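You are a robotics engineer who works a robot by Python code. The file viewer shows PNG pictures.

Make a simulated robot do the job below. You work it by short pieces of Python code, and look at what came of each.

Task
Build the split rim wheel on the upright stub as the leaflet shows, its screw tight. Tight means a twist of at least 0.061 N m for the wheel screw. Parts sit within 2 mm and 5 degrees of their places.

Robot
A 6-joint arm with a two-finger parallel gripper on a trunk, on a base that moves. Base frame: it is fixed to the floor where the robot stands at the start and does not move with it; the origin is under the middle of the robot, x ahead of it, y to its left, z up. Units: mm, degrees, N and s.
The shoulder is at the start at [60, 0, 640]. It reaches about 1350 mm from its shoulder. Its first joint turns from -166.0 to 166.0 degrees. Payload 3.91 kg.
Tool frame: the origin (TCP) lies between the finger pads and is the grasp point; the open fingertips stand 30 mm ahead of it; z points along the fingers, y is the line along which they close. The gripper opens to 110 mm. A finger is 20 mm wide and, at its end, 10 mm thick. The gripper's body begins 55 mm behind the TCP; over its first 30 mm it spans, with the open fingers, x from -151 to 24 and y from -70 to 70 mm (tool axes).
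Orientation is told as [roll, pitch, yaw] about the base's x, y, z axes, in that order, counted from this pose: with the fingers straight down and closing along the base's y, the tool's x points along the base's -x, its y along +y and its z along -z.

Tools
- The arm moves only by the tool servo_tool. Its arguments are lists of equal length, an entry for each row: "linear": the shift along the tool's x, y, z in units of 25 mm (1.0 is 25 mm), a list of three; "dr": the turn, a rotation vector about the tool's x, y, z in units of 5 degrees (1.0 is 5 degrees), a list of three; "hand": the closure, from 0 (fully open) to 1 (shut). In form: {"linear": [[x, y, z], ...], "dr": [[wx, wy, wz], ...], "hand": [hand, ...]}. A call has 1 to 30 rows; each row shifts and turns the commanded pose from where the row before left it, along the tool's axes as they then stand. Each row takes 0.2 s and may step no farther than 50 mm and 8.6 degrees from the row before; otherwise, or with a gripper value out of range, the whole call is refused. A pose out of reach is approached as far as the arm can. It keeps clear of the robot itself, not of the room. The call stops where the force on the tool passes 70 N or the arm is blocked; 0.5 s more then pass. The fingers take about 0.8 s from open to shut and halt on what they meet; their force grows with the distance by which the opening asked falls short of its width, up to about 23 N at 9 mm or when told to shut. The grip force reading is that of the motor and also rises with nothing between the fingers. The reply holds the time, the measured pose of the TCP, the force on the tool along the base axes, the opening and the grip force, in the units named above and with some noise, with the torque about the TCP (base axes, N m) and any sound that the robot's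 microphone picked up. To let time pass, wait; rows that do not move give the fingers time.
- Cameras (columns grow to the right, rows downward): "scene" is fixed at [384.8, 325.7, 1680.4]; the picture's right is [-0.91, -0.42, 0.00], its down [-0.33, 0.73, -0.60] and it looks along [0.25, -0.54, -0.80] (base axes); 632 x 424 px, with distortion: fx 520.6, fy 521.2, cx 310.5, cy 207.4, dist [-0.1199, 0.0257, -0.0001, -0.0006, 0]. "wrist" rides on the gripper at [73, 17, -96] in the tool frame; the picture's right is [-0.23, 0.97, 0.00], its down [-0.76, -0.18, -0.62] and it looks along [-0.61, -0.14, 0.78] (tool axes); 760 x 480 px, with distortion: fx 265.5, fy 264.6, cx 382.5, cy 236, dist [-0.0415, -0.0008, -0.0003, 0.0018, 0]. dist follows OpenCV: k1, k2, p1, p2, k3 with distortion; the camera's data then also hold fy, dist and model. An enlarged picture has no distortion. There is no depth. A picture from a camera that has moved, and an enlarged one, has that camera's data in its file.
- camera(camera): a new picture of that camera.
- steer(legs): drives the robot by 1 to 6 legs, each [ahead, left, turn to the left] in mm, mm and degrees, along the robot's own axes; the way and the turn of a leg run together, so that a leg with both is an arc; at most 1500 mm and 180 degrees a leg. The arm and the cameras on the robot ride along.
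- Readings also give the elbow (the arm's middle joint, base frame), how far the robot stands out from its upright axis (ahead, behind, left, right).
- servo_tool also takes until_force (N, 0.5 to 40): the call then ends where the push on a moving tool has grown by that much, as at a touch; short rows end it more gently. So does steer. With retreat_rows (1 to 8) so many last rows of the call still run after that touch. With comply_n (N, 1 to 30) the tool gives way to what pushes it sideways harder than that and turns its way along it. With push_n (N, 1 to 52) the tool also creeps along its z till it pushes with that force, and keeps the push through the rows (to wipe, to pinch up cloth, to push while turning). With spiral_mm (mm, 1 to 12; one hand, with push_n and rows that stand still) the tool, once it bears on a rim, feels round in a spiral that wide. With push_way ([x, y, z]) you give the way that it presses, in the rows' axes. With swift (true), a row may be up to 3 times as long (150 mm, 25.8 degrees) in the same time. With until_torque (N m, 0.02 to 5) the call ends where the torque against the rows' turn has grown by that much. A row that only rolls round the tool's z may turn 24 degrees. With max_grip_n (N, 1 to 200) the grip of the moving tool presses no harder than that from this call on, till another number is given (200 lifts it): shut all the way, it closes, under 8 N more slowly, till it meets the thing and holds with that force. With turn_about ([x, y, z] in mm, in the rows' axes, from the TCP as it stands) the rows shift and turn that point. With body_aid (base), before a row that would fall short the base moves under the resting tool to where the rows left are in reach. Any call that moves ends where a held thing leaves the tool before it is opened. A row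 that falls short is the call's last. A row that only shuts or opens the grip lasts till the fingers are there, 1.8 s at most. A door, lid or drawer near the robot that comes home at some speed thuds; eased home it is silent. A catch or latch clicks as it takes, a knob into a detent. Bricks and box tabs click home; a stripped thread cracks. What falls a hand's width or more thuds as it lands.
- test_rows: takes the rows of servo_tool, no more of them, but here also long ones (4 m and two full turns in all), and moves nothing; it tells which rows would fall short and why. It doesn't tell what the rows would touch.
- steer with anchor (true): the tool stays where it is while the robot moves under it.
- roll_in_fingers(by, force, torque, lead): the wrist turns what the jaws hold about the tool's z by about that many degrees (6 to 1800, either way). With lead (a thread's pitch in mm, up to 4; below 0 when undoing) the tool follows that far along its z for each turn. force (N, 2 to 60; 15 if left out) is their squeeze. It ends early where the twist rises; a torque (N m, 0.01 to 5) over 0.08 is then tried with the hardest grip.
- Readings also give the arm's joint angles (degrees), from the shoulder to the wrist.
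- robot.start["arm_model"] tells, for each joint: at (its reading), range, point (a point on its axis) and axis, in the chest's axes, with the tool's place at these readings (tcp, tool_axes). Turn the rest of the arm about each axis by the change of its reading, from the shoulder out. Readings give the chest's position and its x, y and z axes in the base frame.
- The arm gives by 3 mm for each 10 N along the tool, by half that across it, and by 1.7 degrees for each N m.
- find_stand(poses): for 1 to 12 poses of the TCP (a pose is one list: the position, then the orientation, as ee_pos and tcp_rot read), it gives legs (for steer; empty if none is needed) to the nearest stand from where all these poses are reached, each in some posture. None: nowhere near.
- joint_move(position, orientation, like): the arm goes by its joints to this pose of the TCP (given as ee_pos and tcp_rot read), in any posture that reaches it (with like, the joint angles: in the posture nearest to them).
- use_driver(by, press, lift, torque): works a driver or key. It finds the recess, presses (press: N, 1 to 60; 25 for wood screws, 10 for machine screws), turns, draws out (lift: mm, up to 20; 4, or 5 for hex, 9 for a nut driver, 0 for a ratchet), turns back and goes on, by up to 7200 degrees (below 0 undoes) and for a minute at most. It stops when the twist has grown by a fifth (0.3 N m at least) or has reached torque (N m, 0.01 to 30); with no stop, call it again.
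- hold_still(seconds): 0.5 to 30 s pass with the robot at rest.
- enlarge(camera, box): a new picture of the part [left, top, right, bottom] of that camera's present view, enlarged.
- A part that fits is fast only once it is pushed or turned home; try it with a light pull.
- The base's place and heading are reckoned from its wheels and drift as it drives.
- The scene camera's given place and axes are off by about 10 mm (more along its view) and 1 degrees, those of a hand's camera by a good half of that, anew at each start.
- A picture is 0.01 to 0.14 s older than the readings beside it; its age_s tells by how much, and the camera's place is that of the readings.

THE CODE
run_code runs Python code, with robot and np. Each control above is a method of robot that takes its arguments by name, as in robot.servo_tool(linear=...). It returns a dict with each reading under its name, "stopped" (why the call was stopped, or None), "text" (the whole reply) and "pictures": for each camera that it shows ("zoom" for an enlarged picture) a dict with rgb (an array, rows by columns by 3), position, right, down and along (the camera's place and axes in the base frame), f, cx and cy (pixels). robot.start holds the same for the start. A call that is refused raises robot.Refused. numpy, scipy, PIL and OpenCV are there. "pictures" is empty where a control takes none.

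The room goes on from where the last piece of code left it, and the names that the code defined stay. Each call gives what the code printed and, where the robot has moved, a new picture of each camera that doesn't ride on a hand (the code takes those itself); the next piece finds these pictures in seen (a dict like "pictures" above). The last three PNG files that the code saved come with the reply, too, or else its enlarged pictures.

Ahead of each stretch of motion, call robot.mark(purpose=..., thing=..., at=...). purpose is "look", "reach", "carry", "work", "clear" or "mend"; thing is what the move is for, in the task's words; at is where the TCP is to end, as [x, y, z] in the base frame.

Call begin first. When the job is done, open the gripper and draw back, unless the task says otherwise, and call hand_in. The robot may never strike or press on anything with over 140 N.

Request:
begin()

```text
The code runs in /workdir/runs/start0.
t: 0.0
ee_pos: [372.2, -520.2, 1101.4]
tcp_rot: [0.0, 0.0, 0.0]
contact_force: [0.0, 0.3, -0.2]
torque: [-0.02, 0.01, -0.01]
grip_width: 109.9
grasp_force: 0.1
joint angles: [59.0, 1.4, 0.0, 85.3, 0.0, 93.2, -59.1]
elbow: [93.8, -53.3, 1237.4]
robot x, y, heading: [0.4, 2.3, -0.1]
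stands out: [526.0, 305.0, 305.0, 591.0]
chest position: [61.7, -0.8, 638.7]
chest axes: [[1.0, 0.0, -0.0021], [0.0, 1.0, 0.0019], [0.0021, -0.0019, 1.0]]
at 0 s; pictures: scene
```

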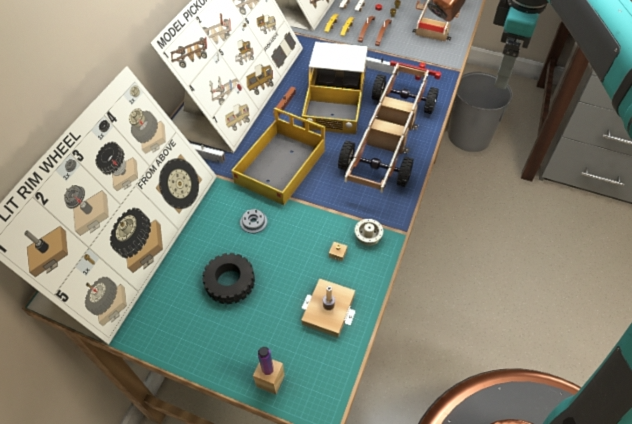

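```python
import json
from PIL import Image
print({k:v for k,v in robot.start.items() if k not in('pictures',)})
def save(p,name,scale=1):
    im=Image.fromarray(np.asarray(p['rgb']).astype('uint8'))
    if scale!=1: im=im.resize((int(im.width*scale),int(im.height*scale)),Image.LANCZOS)
    im.save(name)
def enl(cam,box,name):
    r=robot.enlarge(camera=cam,box=box)
    p=r['pictures']['zoom']; save(p,name); return p
p=enl('scene',[0,60,230,350],'a.png'); print({k:(v if k!='rgb' else v.shape) for k,v in p.items()})
p=enl('scene',[190,190,400,410],'b.png')
r=robot.camera(camera='wrist'); save(r['pictures']['wrist'],'c.png'); print({k:(v if k!='rgb' else v.shape) for k,v in r['pictures']['wrist'].items()})
```

```text
{'stopped': None, 'text': 't: 0.0\nee_pos: [372.2, -520.2, 1101.4]\ntcp_rot: [0.0, 0.0, 0.0]\ncontact_force: [0.0, 0.3, -0.2]\ntorque: [-0.02, 0.01, -0.01]\ngrip_width: 109.9\ngrasp_force: 0.1\njoint angles: [59.0, 1.4, 0.0, 85.3, 0.0, 93.2, -59.1]\nelbow: [93.8, -53.3, 1237.4]\nrobot x, y, heading: [0.4, 2.3, -0.1]\nstands out: [526.0, 305.0, 305.0, 591.0]\nchest position: [61.7, -0.8, 638.7]\nchest axes: [[1.0, 0.0, -0.0021], [0.0, 1.0, 0.0019], [0.0021, -0.0019, 1.0]]', 't': 0.0, 'ee_pos': [372.2, -520.2, 1101.4], 'tcp_rot': [0.0, 0.0, 0.0], 'contact_force': [0.0, 0.3, -0.2], 'torque': [-0.02, 0.01, -0.01], 'grip_width': 109.9, 'grasp_force': 0.1, 'joint angles': [59.0, 1.4, 0.0, 85.3, 0.0, 93.2, -59.1], 'elbow': [93.8, -53.3, 1237.4], 'robot x, y, heading': [0.4, 2.3, -0.1], 'stands out': [526.0, 305.0, 305.0, 591.0], 'chest position': [61.7, -0.8, 638.7], 'chest axes': [[1.0, 0.0, -0.0021], [0.0, 1.0, 0.0019], [0.0021, -0.0019, 1.0]], 'arm_model': {'at': [59.05, 1.4, 0.0, 85.29, 0.02, 93.19, -59.07], 'range': [[-164.0, 164.0], [-84.0, 118.0], [0.0, 0.0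], [2.0, 147.0], [-164.0, 164.0], [-115.0, 115.0], [-172.0, 172.0]], 'point': [[-1.0, 0.9, -149.4], [-1.3, 1.2, 0.6], [0.5, -2.2, 178.4], [28.7, -49.7, 592.3], [117.1, -197.3, 649.1], [308.1, -515.8, 671.6], [308.3, -516.0, 601.6]], 'axis': [[0.0021, -0.0019, -1.0], [0.8576, 0.5143, 0.0008], [0.0, 0.0, 0.0], [0.8576, 0.5143, 0.0008], [0.5134, -0.856, 0.0605], [0.8576, 0.5144, 0.0011], [0.0035, -0.0036, -1.0]], 'slides': [False, False, False, False, False, False, False], 'tcp': [308.8, -516.5, 466.6], 'tool_axes': [[-1.0, -0.0004, -0.0035], [-0.0004, 1.0, -0.0036], [0.0035, -0.0036, -1.0]]}}
{'position': array([ 384.8,  325.7, 1680.4]), 'right': array([-0.9095, -0.4157,  0.    ]), 'down': array([-0.3341,  0.7309, -0.5951]), 'along': array([ 0.2474, -0.5413, -0.8036]), 'f': 718.7, 'cx': 482.5, 'cy': 214.1, 'age_s': 0.078, 'rgb': (421, 632, 3)}
{'position': array([ 300.8, -502.4, 1198.2]), 'right': array([ 2.274e-01,  9.738e-01, -2.000e-04]), 'down': array([ 0.7614, -0.1777,  0.6235]), 'along': array([ 0.6071, -0.1419, -0.7818]), 'f': 265.5, 'cx': 382.5, 'cy': 236.0, 'fy': 264.6, 'dist': array([-0.0415, -0.0008, -0.0003,  0.0018,  0.    ]), 'model': 'radial', 'age_s': 0.105, 'rgb': (480, 760, 3)}
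at 0 s; pictures: a.png, b.png, c.png
```

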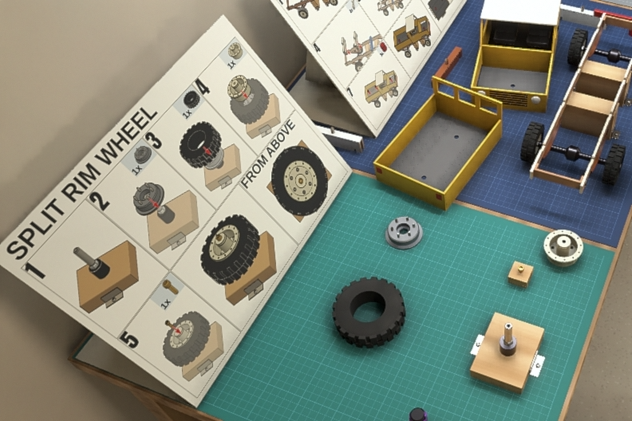

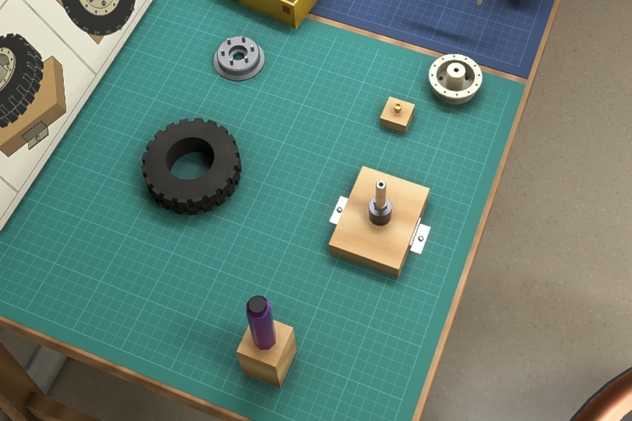

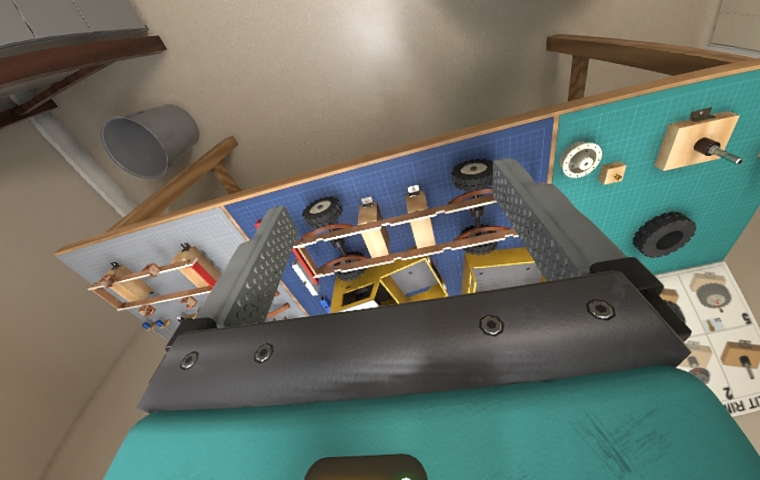

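```python
def grid(ims,name,cols=2):
    h=max(i.shape[0] for i in ims); w=max(i.shape[1] for i in ims)
    rows=(len(ims)+cols-1)//cols
    G=np.zeros((rows*h,cols*w,3),'uint8')
    for k,i in enumerate(ims):
        G[(k//cols)*h:(k//cols)*h+i.shape[0],(k%cols)*w:(k%cols)*w+i.shape[1]]=i
    Image.fromarray(G).save(name)
def Z(cam,cx,cy,w,h=None):
    if h is None: h=w*(424/632 if cam=='scene' else 480/760)
    r=robot.enlarge(camera=cam,box=[cx-w/2,cy-h/2,cx+w/2,cy+h/2])
    return r['pictures']['zoom']
L=[Z('scene',*c,105) for c in [(53,245),(80,195),(113,155),(143,112)]]
grid([l['rgb'] for l in L],'a.png')
L2=[Z('scene',*c,105) for c in [(100,285),(135,238),(178,182)]]
grid([l['rgb'] for l in L2],'b.png')
P={}
for n,c in dict(inner=(254,220),outer=(357,240),stub=(329,305),tyre=(229,278),driver=(267,368)).items():
    P[n]=Z('scene',*c,105)
grid([l['rgb'] for l in P.values()],'c.png')
```

```text
at 0 s; pictures: a.png, b.png, c.png
```

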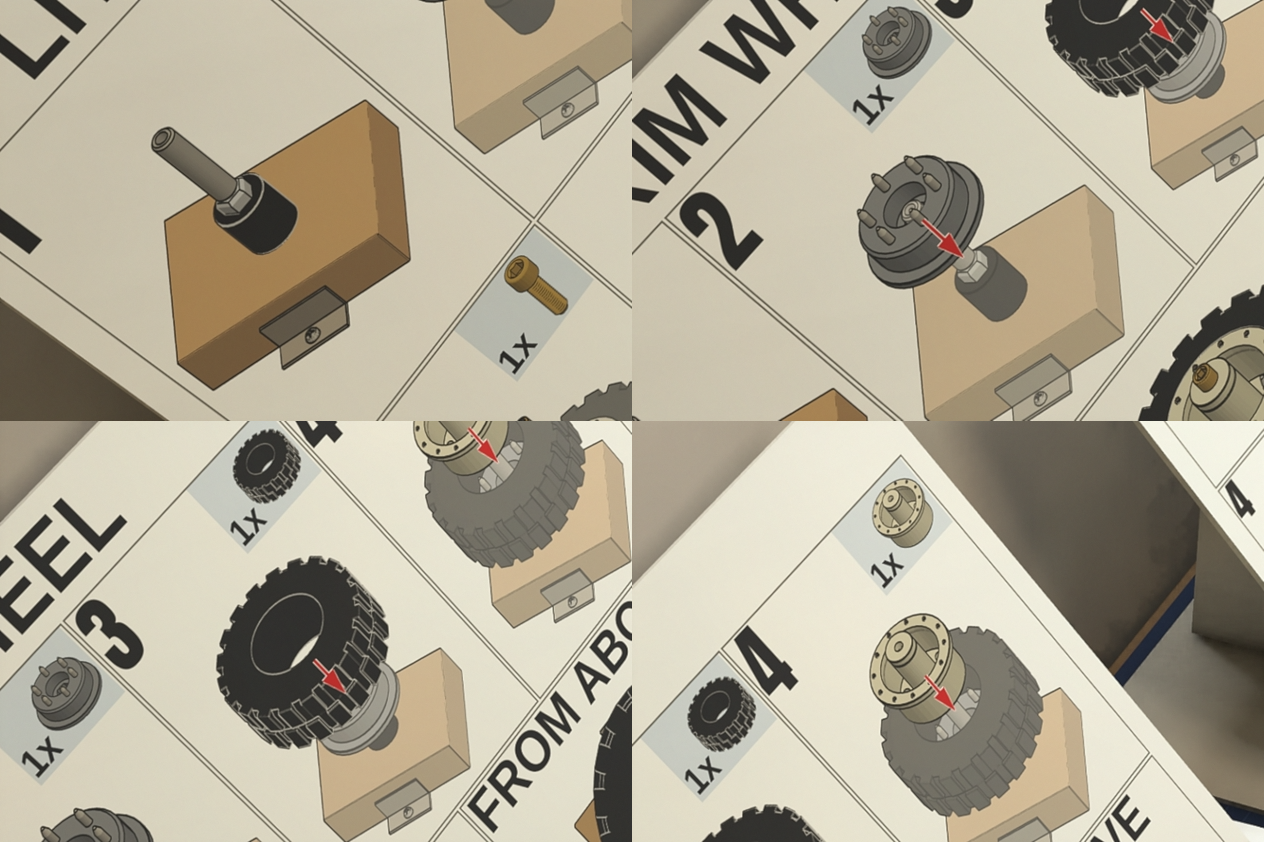

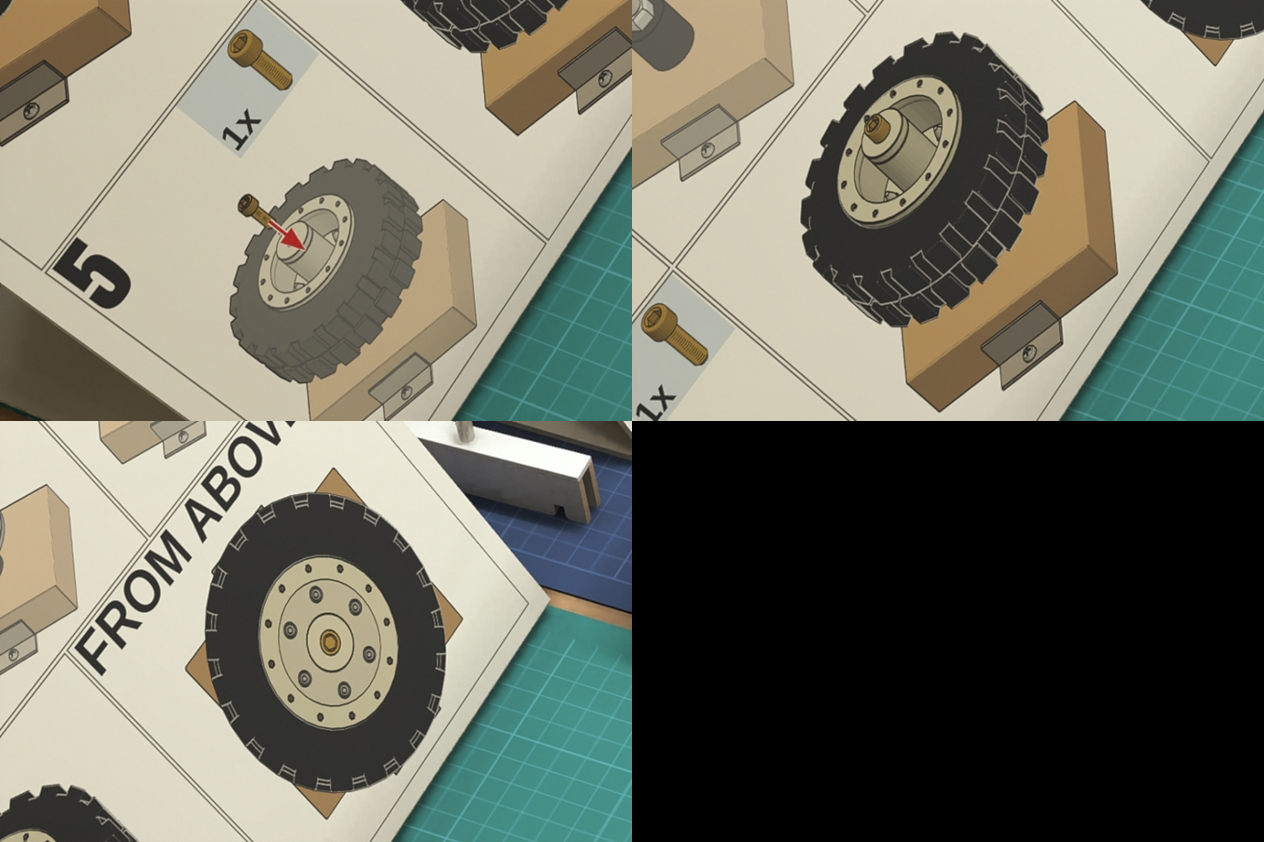

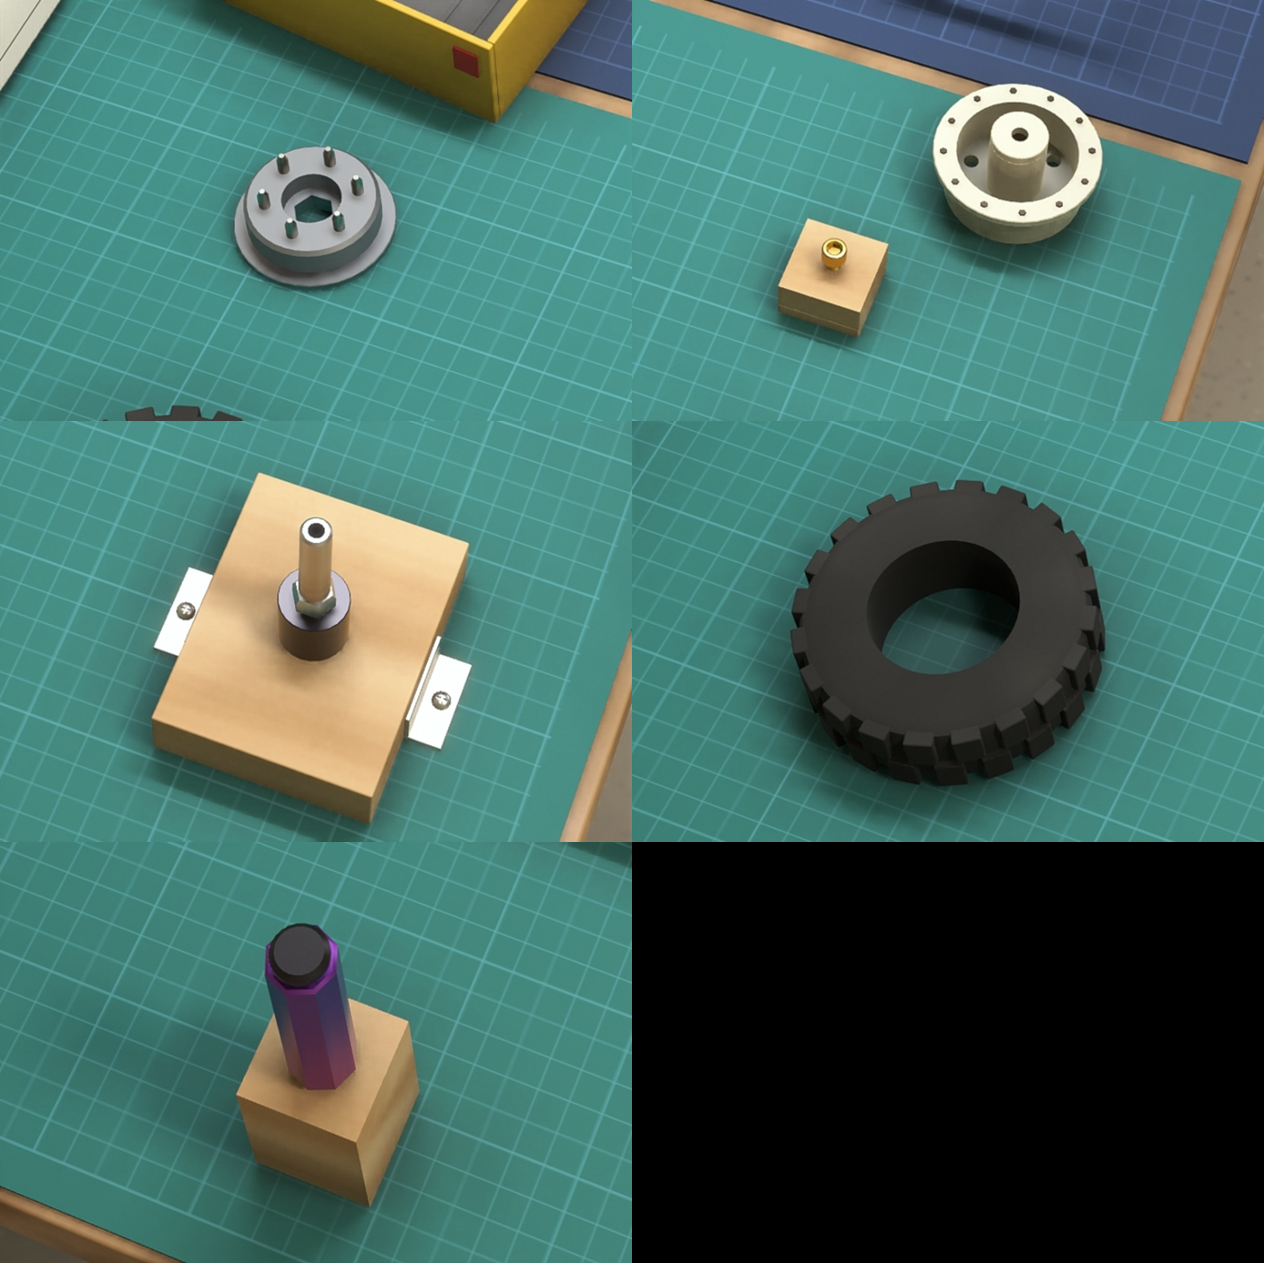

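```python
W0={}
for n,c in dict(outer=(595,165),stub=(700,140),tyre=(665,235)).items():
    W0[n]=Z('wrist',*c,120)
grid([l['rgb'] for l in W0.values()],'a.png')
for n,p in list(W0.items())+list(P.items()): print(n,{k:(v if k!='rgb' else v.shape) for k,v in p.items()})
S0=robot.camera(camera='scene')['pictures']['scene']
Wf0=robot.camera(camera='wrist')['pictures']['wrist']
save(S0,'b.png',2)
```

```text
outer {'position': array([ 300.8, -502.4, 1198.2]), 'right': array([ 2.274e-01,  9.738e-01, -2.000e-04]), 'down': array([ 0.7614, -0.1777,  0.6235]), 'along': array([ 0.6071, -0.1419, -0.7818]), 'f': 1517.0, 'cx': -881.3, 'cy': 665.1, 'age_s': 0.105, 'rgb': (479, 760, 3)}
stub {'position': array([ 300.8, -502.4, 1198.2]), 'right': array([ 2.274e-01,  9.738e-01, -2.000e-04]), 'down': array([ 0.7614, -0.1777,  0.6235]), 'along': array([ 0.6071, -0.1419, -0.7818]), 'f': 1256.9, 'cx': -1269.4, 'cy': 745.0, 'age_s': 0.105, 'rgb': (479, 760, 3)}
tyre {'position': array([ 300.8, -502.4, 1198.2]), 'right': array([ 2.274e-01,  9.738e-01, -2.000e-04]), 'down': array([ 0.7614, -0.1777,  0.6235]), 'along': array([ 0.6071, -0.1419, -0.7818]), 'f': 1412.1, 'cx': -1215.4, 'cy': 244.4, 'age_s': 0.105, 'rgb': (479, 760, 3)}
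inner {'position': array([ 384.8,  325.7, 1680.4]), 'right': array([-0.9095, -0.4157,  0.    ]), 'down': array([-0.3341,  0.7309, -0.5951]), 'along': array([ 0.2474, -0.5413, -0.8036]), 'f': 3101.9, 'cx': 654.4, 'cy': 135.1, 'age_s': 0.078, 'rgb': (421, 632, 3)}
outer {'position': array([ 384.8,  325.7, 1680.4]), 'right': array([-0.9095, -0.4157,  0.    ]), 'down': array([-0.3341,  0.7309, -0.5951]), 'along': array([ 0.2474, -0.5413, -0.8036]), 'f': 3098.0, 'cx': 37.2, 'cy': 15.7, 'age_s': 0.078, 'rgb': (421, 632, 3)}
stub {'position': array([ 384.8,  325.7, 1680.4]), 'right': array([-0.9095, -0.4157,  0.    ]), 'down': array([-0.3341,  0.7309, -0.5951]), 'along': array([ 0.2474, -0.5413, -0.8036]), 'f': 3063.6, 'cx': 205.5, 'cy': -367.4, 'age_s': 0.078, 'rgb': (421, 632, 3)}
tyre {'position': array([ 384.8,  325.7, 1680.4]), 'right': array([-0.9095, -0.4157,  0.    ]), 'down': array([-0.3341,  0.7309, -0.5951]), 'along': array([ 0.2474, -0.5413, -0.8036]), 'f': 3063.6, 'cx': 800.6, 'cy': -208.5, 'age_s': 0.078, 'rgb': (421, 632, 3)}
driver {'position': array([ 384.8,  325.7, 1680.4]), 'right': array([-0.9095, -0.4157,  0.    ]), 'down': array([-0.3341,  0.7309, -0.5951]), 'along': array([ 0.2474, -0.5413, -0.8036]), 'f': 2979.2, 'cx': 570.0, 'cy': -722.0, 'age_s': 0.078, 'rgb': (421, 632, 3)}
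at 0 s; pictures: a.png, b.png
```

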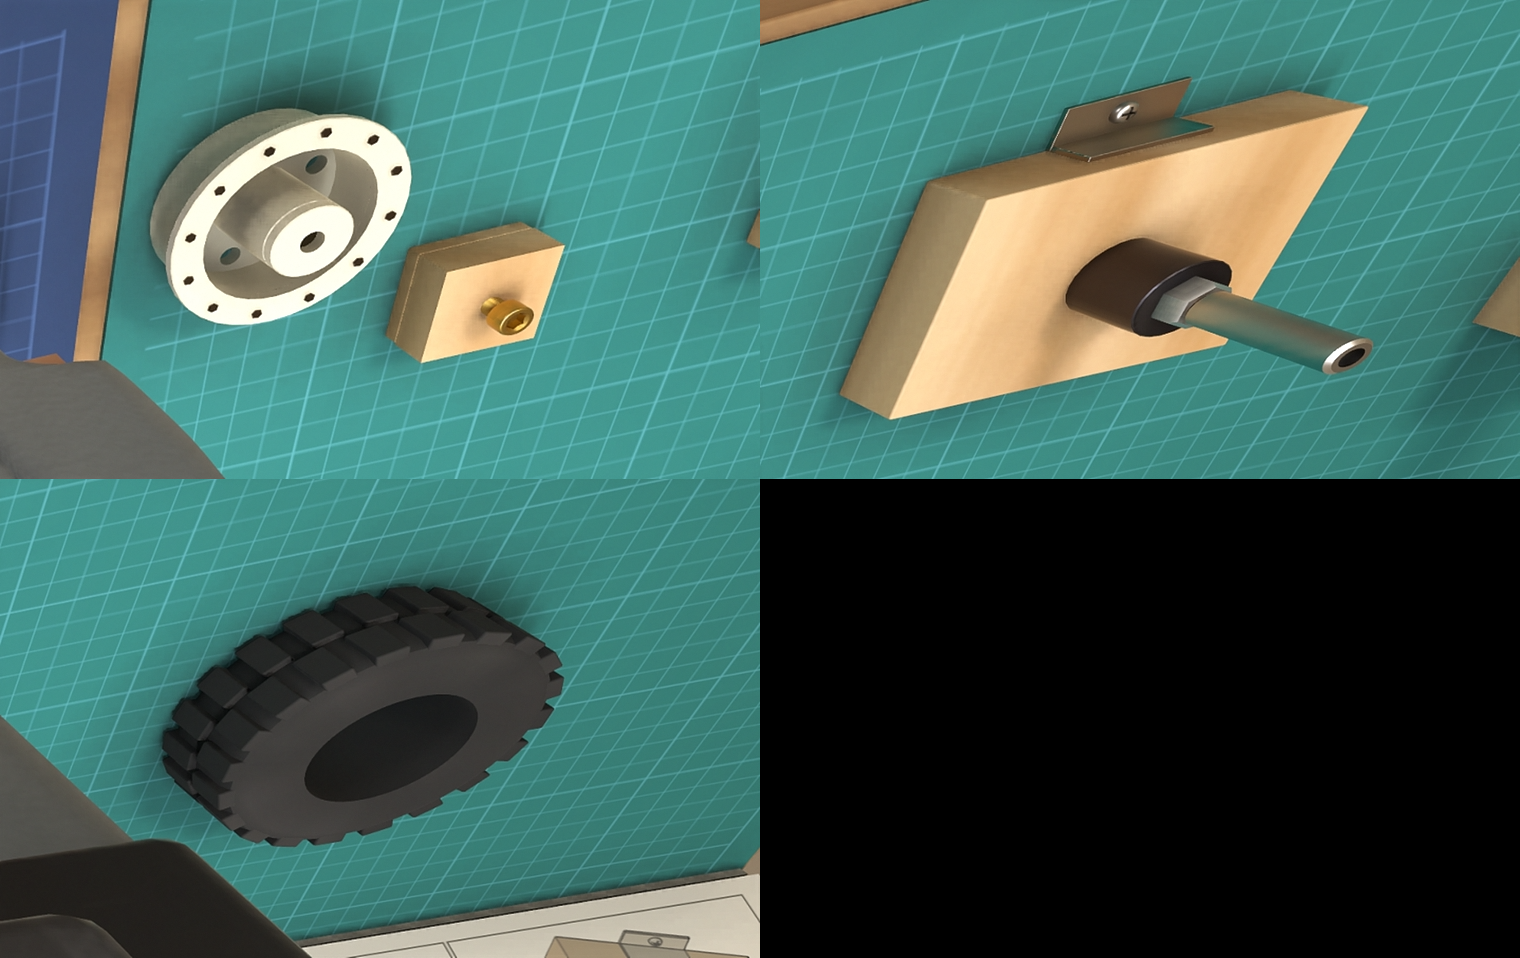

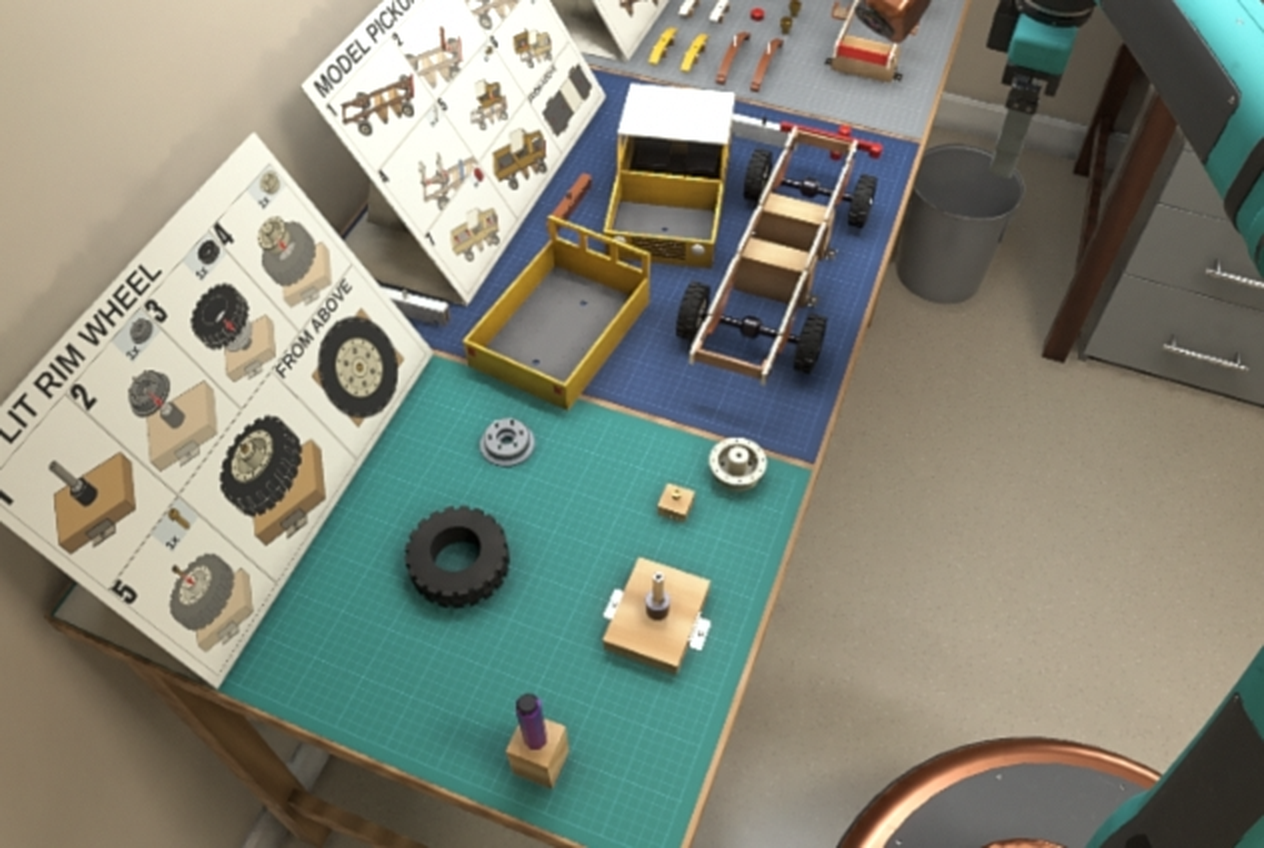

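```python
import cv2
from scipy.spatial.transform import Rotation as Rot
from scipy.optimize import least_squares
def ray(p,u,v):
    if 'dist' in p and p.get('dist') is not None:
        K=np.array([[p['f'],0,p['cx']],[0,p.get('fy',p['f']),p['cy']],[0,0,1.]])
        x,y=cv2.undistortPoints(np.array([[[u,v]]],float),K,np.array(p['dist'],float))[0,0]
    else:
        x=(u-p['cx'])/p['f']; y=(v-p['cy'])/p['f']
    d=np.array(p['along'])+x*np.array(p['right'])+y*np.array(p['down'])
    return np.array(p['position'],float),d/np.linalg.norm(d)
def tri(obs):
    A=np.zeros((3,3));b=np.zeros(3);rs=[ray(*o) for o in obs]
    for o,d in rs:
        M=np.eye(3)-np.outer(d,d);A+=M;b+=M@o
    X=np.linalg.solve(A,b)
    return X,[round(float(np.linalg.norm(np.cross(X-o,d))),2) for o,d in rs]
def onz(p,u,v,z):
    o,d=ray(p,u,v); return o+d*(z-o[2])/d[2]
np.set_printoptions(precision=2,suppress=True)
pts={'stubtop':[(P['stub'],316,109),(W0['stub'],591,356)],
'hub':[(P['outer'],388,134),(W0['outer'],312.5,241)],
'screw':[(P['outer'],202,249),(W0['outer'],516,321)],
'blkA':[(P['stub'],469,123),(W0['stub'],227,199)],
'blkB':[(P['stub'],259,52),(W0['stub'],130,418)],
'blkC':[(P['stub'],372,376),(W0['stub'],608,106)],
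'brk1':[(P['stub'],471,244),(W0['stub'],305,109)],
'brk2':[(P['stub'],440,327),(W0['stub'],431,78)],
'tyretop':[(P['tyre'],311,186),(W0['tyre'],391,269)],
}
for k,o in pts.items(): print(k,*tri(o))
```

```text
stubtop [528.79 -67.08 884.86] [0.41, 0.41]
hub [ 518.78 -246.89  835.71] [0.63, 0.63]
screw [ 558.84 -184.29  828.88] [0.47, 0.47]
blkA [ 495.26 -112.91  823.57] [0.18, 0.18]
blkB [ 564.64 -108.96  822.41] [0.26, 0.26]
blkC [491.06 -23.93 823.35] [0.59, 0.59]
brk1 [481.92 -83.95 804.93] [0.41, 0.41]
brk2 [480.46 -54.32 805.47] [0.53, 0.53]
tyretop [722.1  -41.92 829.52] [0.77, 0.77]
at 0 s; pictures: none, as the robot has not moved
```

```python
zt=803.5
print('leaflet bottom',onz(S0,109,343,zt),onz(S0,216,176,zt))
print('bed corners',onz(S0,283,203,zt),onz(S0,235,181,zt))
print('table edge',onz(S0,408,233,zt),onz(S0,346,423,zt))
p=P['inner']
for z in (zt,zt+2): print('inner flange',onz(p,235,226,z),onz(p,396,214,z),onz(p,316,219,z))
for z in (815,818,820):print('inner top',onz(p,246,203,z),onz(p,377,195,z),onz(p,311,198,z))
p=P['driver']
print('driver block bottom',onz(p,370,1205-842,zt),onz(p,419,1092-842,zt),onz(p,256,1160-842,zt))
for z in (850,855,860): print('block top',onz(p,357,1141-842,z),onz(p,409,1022-842,z),onz(p,238,1095-842,z))
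for z in (920,930,940): print('drv top',onz(p,299,950-842,z))
p=P['tyre']; print(onz(p,160,200,829),onz(p,467,175,829),onz(p,236,190,829),onz(p,388,182,829))
p=P['outer']; print(onz(p,301,151,826),onz(p,470,151,826),onz(p,359,134,835),onz(p,417,134,835))
Q={}
for n,c in dict(inner=(254,220),outer=(369,232),stub=(329,297),screw=(338,250)).items():
    Q[n]=Z('scene',*c,50)
grid([l['rgb'] for l in Q.values()],'a.png')
```

```text
leaflet bottom [857.96 160.77 803.5 ] [ 879.88 -256.63  803.5 ]
bed corners [ 712.33 -251.35  803.5 ] [ 834.49 -261.61  803.5 ]
table edge [ 447.69 -288.53  803.5 ] [420.29 108.48 803.5 ]
inner flange [ 769.91 -169.52  803.5 ] [ 721.82 -197.05  803.5 ] [ 745.94 -183.71  803.5 ]
inner flange [ 769.03 -168.39  805.5 ] [ 721.05 -195.86  805.5 ] [ 745.12 -182.55  805.5 ]
inner top [ 766.12 -172.97  815.  ] [ 726.98 -194.55  815.  ] [ 746.92 -184.05  815.  ]
inner top [ 764.8  -171.25  818.  ] [ 725.79 -192.75  818.  ] [ 745.67 -182.29  818.  ]
inner top [ 763.92 -170.09  820.  ] [ 725.   -191.55  820.  ] [ 744.83 -181.11  820.  ]
driver block bottom [545.32 113.24 803.5 ] [546.95  78.06 803.5 ] [581.3  115.58 803.5 ]
block top [547.93 110.51 850.  ] [549.73  74.55 850.  ] [583.94 112.96 850.  ]
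block top [546.94 111.81 855.  ] [548.74  76.06 855.  ] [582.74 114.24 855.  ]
block top [545.96 113.1  860.  ] [547.75  77.57 860.  ] [581.54 115.52 860.  ]
drv top [570.75  90.49 920.  ]
drv top [568.3   93.58 930.  ]
drv top [565.85  96.67 940.  ]
[763.78 -18.47 829.  ] [680.15 -66.54 829.  ] [743.87 -31.5  829.  ] [701.66 -53.94 829.  ]
[ 544.81 -235.37  826.  ] [ 493.71 -258.72  826.  ] [ 528.2  -243.72  835.  ] [ 510.78 -251.68  835.  ]
at 0 s; pictures: a.png
```

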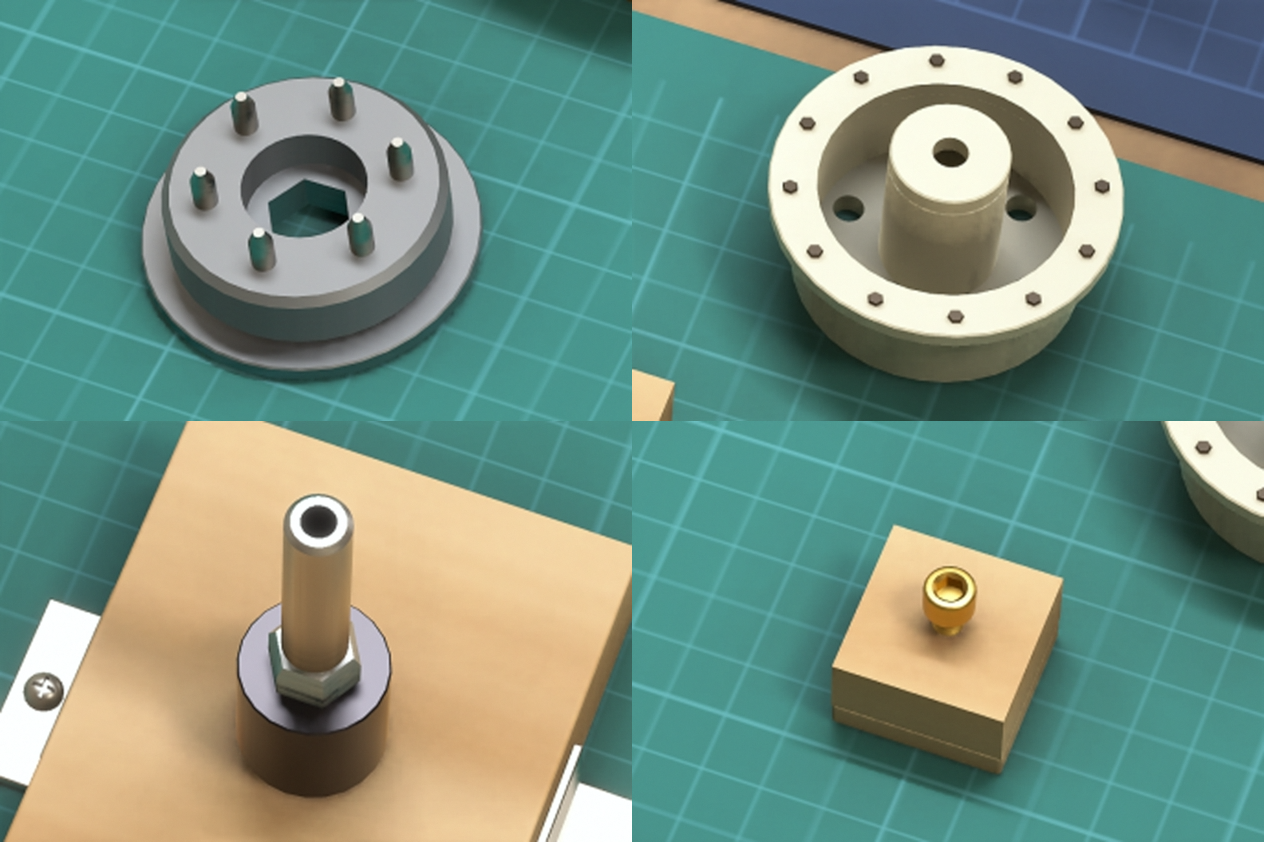

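```python
def Rm(p): return np.array([p['right'],p['down'],p['along']],float).T
def proj(p,X):
    X=np.asarray(X,float); c=(X-np.array(p['position']))@Rm(p)
    x=c[...,0]/c[...,2]; y=c[...,1]/c[...,2]
    if p.get('dist') is not None:
        k1,k2,p1,p2,k3=p['dist']; r2=x*x+y*y; s=1+k1*r2+k2*r2**2+k3*r2**3
        x,y=x*s+2*p1*x*y+p2*(r2+2*x*x), y*s+p1*(r2+2*y*y)+2*p2*x*y
    return np.stack([p['f']*x+p['cx'],p.get('fy',p['f'])*y+p['cy']],-1)
def ortho(p,z,x0,x1,y0,y1,s):
    # rows: x from x1 down to x0 ; cols: y from y1 down to y0 (as seen from robot, above)
    xs=np.arange(x1,x0,-1/s); ys=np.arange(y1,y0,-1/s)
    X,Y=np.meshgrid(xs,ys,indexing='ij')
    uv=proj(p,np.stack([X,Y,np.full_like(X,z)],-1)).astype('float32')
    return cv2.remap(np.asarray(p['rgb']),uv[...,0],uv[...,1],cv2.INTER_CUBIC)
tiles=[]
for cy in range(210,410,62):
    for cx in range(165,410,95):
        tiles.append(Z('scene',cx,min(cy,388),105))
O=None
for t in tiles:
    o=ortho(t,zt,410,890,-300,170,2.5)
    m=cv2.erode((o.sum(2)>0).astype('uint8'),np.ones((5,5),'uint8'))>0
    if O is None: O=np.zeros_like(o)
    O[m]=o[m]
Image.fromarray(O).save('a.png')
```

```text
at 0 s; pictures: a.png
```

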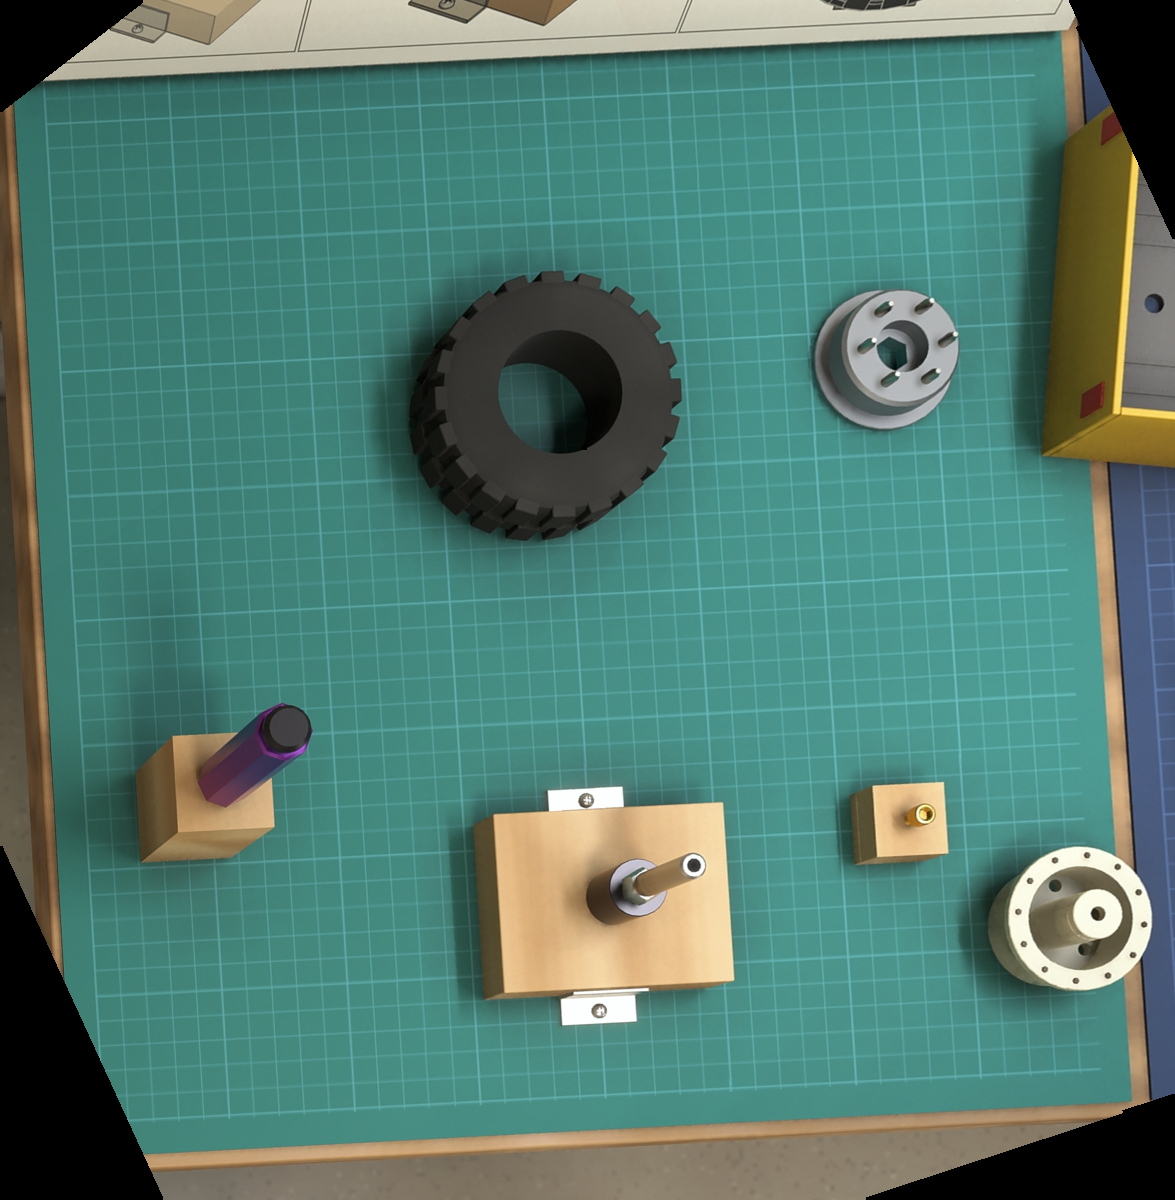

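```python
from scipy.ndimage import gaussian_filter1d
def Tm(R,t):
    T=np.eye(4);T[:3,:3]=R;T[:3,3]=t;return T
def orth(R):
    U,_,V=np.linalg.svd(R);return U@V
def Tcam(p): return Tm(orth(Rm(p)),p['position'])
def withT(p,T):
    q=dict(p);q['position']=T[:3,3].copy();q['right']=T[:3,0].copy();q['down']=T[:3,1].copy();q['along']=T[:3,2].copy();return q
def D(v): return Tm(Rot.from_rotvec(np.radians(v[3:6])).as_matrix(),v[:3])
def unD(T): return np.r_[T[:3,3],np.degrees(Rot.from_matrix(T[:3,:3]).as_rotvec())]
inv=np.linalg.inv
T_BM=D(np.array([890-595/2.5,170-574/2.5,zt,0,0,2.9]))
def gridobs(p,T,hw=4.0):
    q=withT(p,T); img=np.asarray(p['rgb']).astype('float32'); H,W=img.shape[:2]
    g=np.arange(-hw,hw+.01,.1); GX,GY=np.meshgrid(g,g,indexing='ij'); out=[]
    for i in range(-19,21):
        for j in range(-19,20):
            c=np.array([i*10.,j*10.,0]); 
            if (c-q['position'])@q['along']<30: continue
            cc=(c-q['position'])@Rm(q)
            if np.hypot(*cc[:2])/cc[2]>2.2: continue
            uv=proj(q,c)
            if not(3<uv[0]<W-4 and 3<uv[1]<H-4): continue
            uv=proj(q,np.stack([GX+c[0],GY+c[1],0*GX],-1)).astype('float32')
            if uv[...,0].min()<1 or uv[...,1].min()<1 or uv[...,0].max()>W-2 or uv[...,1].max()>H-2: continue
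            pa=cv2.remap(img,uv[...,0],uv[...,1],cv2.INTER_CUBIC)
            ok=(pa[...,1]>pa[...,0]*1.25+4)&(pa[...,2]>pa[...,0]*1.1)
            if ok.mean()<0.995: continue
            v=pa[...,2]+pa[...,0]*.5+pa[...,1]*.5; off=[]
            for ax in (1,0):
                pr=v.mean(ax); pr=pr-np.polyval(np.polyfit(g,pr,1),g); pr=gaussian_filter1d(pr,2.5,mode='nearest')-gaussian_filter1d(pr,12,mode='nearest')
                k=np.argmax(pr)
                if k<4 or k>len(g)-5 or pr[k]<2.0: break
                off.append(g[k]+.1*.5*(pr[k-1]-pr[k+1])/(pr[k-1]-2*pr[k]+pr[k+1]))
            if len(off)<2: continue
            out.append((c,proj(q,c+[off[0],off[1],0]),off))
    return out
def fitgrid(pics,T,it=3,verbose=True,hw=4.0):
    for k in range(it):
        ob=[(p,gridobs(p,T,hw if k==0 else 3.5)) for p in pics]
        ob=[(p,np.array([a[0] for a in o]),np.array([a[1] for a in o]),np.array([a[2] for a in o])) for p,o in ob if len(o)]
        offs=np.concatenate([o[3] for o in ob]); Xs=np.concatenate([o[1] for o in ob])
        dc=(Xs+np.c_[offs,np.zeros(len(offs))]-T[:3,3])@T[:3,:3]
        def res(v):
            T2=T@D(v); d=dc@T2[:3,:3].T; X=T2[:3,3]-d*(T2[2,3]/d[:,2:3]); return (X-Xs)[:,:2].ravel()
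        s=least_squares(res,np.zeros(6),loss='cauchy',f_scale=.5 if k==0 else .1)
        T=T@D(s.x)
        if verbose and k in(0,it-1): print(' grid n',len(offs),'off med',np.median(offs,0),'res',np.median(np.abs(s.fun)).round(3),np.percentile(np.abs(s.fun),90).round(3))
    return T
T_MS=fitgrid(tiles,inv(T_BM)@Tcam(S0))
print(unD(T_MS)); print('B<-M by scene',unD(Tcam(S0)@inv(T_MS)))
o=ortho(withT(W0['outer'],inv(T_BM)@Tcam(Wf0)),0,-210,100,-220,100,3)
o2=ortho(withT(W0['stub'],inv(T_BM)@Tcam(Wf0)),0,-210,100,-220,100,3)
o3=ortho(withT(W0['tyre'],inv(T_BM)@Tcam(Wf0)),0,-210,100,-220,100,3)
o=np.maximum(np.maximum(o,o2),o3).copy()
for i in range(0,310,50):
    for j in range(0,320,50): cv2.circle(o,(j*3,i*3),3,(255,0,0),-1)
Image.fromarray(o).save('a.png')
```

```text
grid n 1442 off med [-0.02  0.19] res 0.09 0.209
 grid n 1469 off med [0.01 0.  ] res 0.087 0.217
[-261.56  404.27  866.89  -30.15  160.91  -54.06]
B<-M by scene [651.44 -58.48 805.96   0.39   1.05   3.07]
at 0 s; pictures: a.png
```

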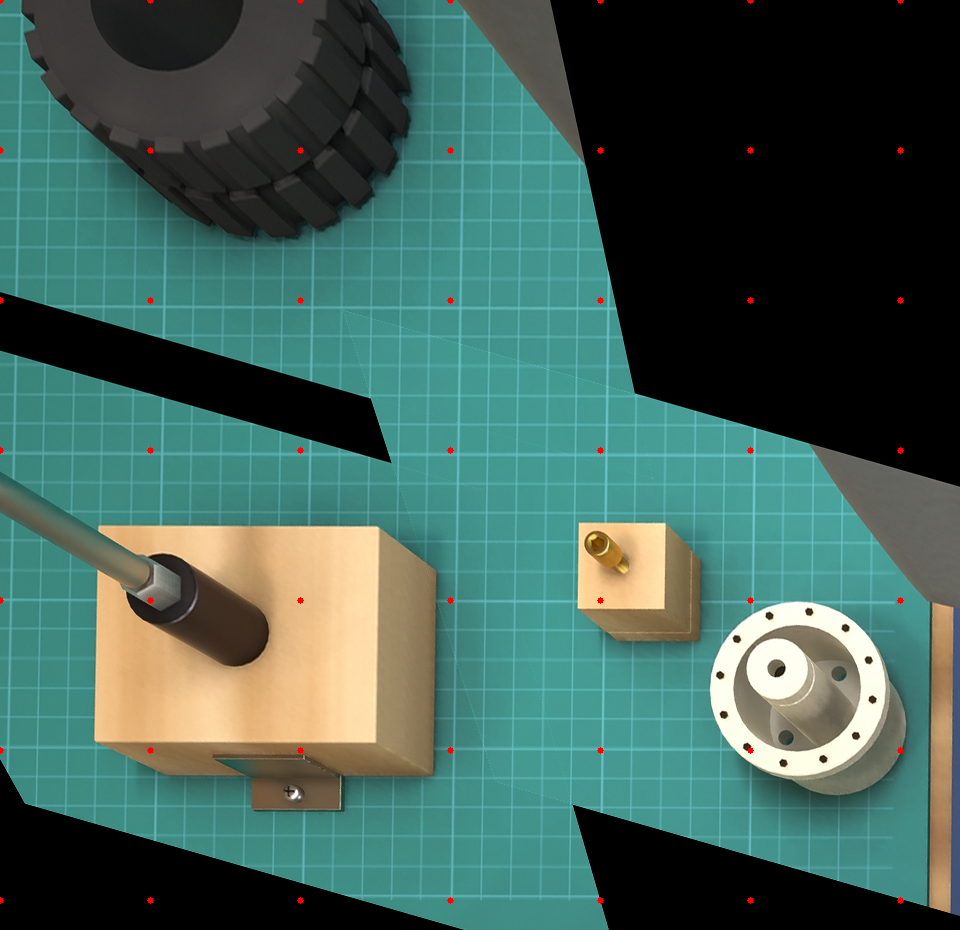

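```python
T_MW0=fitgrid([W0['outer']],inv(T_BM)@Tcam(Wf0))
T_MW0=fitgrid(list(W0.values()),T_MW0)
print('B<-M by wrist',unD(Tcam(Wf0)@inv(T_MW0)))
sM=lambda p: withT(p,T_MS)
for k,o in pts.items():
    print(k,*tri([(sM(o[0][0]),)+o[0][1:],(withT(o[1][0],T_MW0),)+o[1][1:]]))
# inner rim features
p=sM(Q['inner'])
tips=[(241,96),(338,81),(397,142),(358,217),(259,232),(199,171)]
for z in (20,22,24):
    X=np.array([onz(p,*t,z) for t in tips]); c=X.mean(0); print(z,c,np.linalg.norm(X-c,axis=1),np.degrees(np.arctan2(*(X-c)[:,1::-1].T))%60)
for n in Q: save(Q[n],n+'.png',2)
save(Q['inner'],'a.png',2);save(Q['stub'],'b.png',2);save(Q['outer'],'c.png',2)
```

```text
grid n 131 off med [-0.65 -1.14] res 0.068 0.213
 grid n 140 off med [-0.01  0.01] res 0.063 0.231
 grid n 595 off med [ 0.03 -0.02] res 0.08 0.21
 grid n 608 off med [0.   0.01] res 0.077 0.212
B<-M by wrist [655.09 -57.06 797.65   0.02   0.71   2.74]
stubtop [-124.99    1.14   81.91] [0.11, 0.11]
hub [-142.87 -179.37   31.  ] [0.01, 0.01]
screw [ -99.76 -118.63   25.46] [0.09, 0.09]
blkA [-159.81  -43.49   19.38] [0.06, 0.06]
blkB [-90.31 -43.39  19.6 ] [0.01, 0.01]
blkC [-159.75   45.8    19.8 ] [0.08, 0.08]
brk1 [-171.5   -13.92    0.65] [0.03, 0.03]
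brk2 [-171.54   15.83    1.41] [0.03, 0.03]
tyretop [69.57 15.   30.04] [0.09, 0.09]
20 [  88.17 -130.05   20.  ] [16.01 16.13 16.02 16.08 16.01 16.21] [31.34 31.91 31.14 31.74 31.92 31.52]
22 [  87.34 -128.79   22.  ] [15.98 16.09 15.98 16.04 15.97 16.17] [31.34 31.91 31.14 31.74 31.92 31.52]
24 [  86.51 -127.53   24.  ] [15.94 16.05 15.94 16.   15.93 16.13] [31.34 31.91 31.14 31.74 31.92 31.52]
at 0 s; pictures: a.png, b.png, c.png
```

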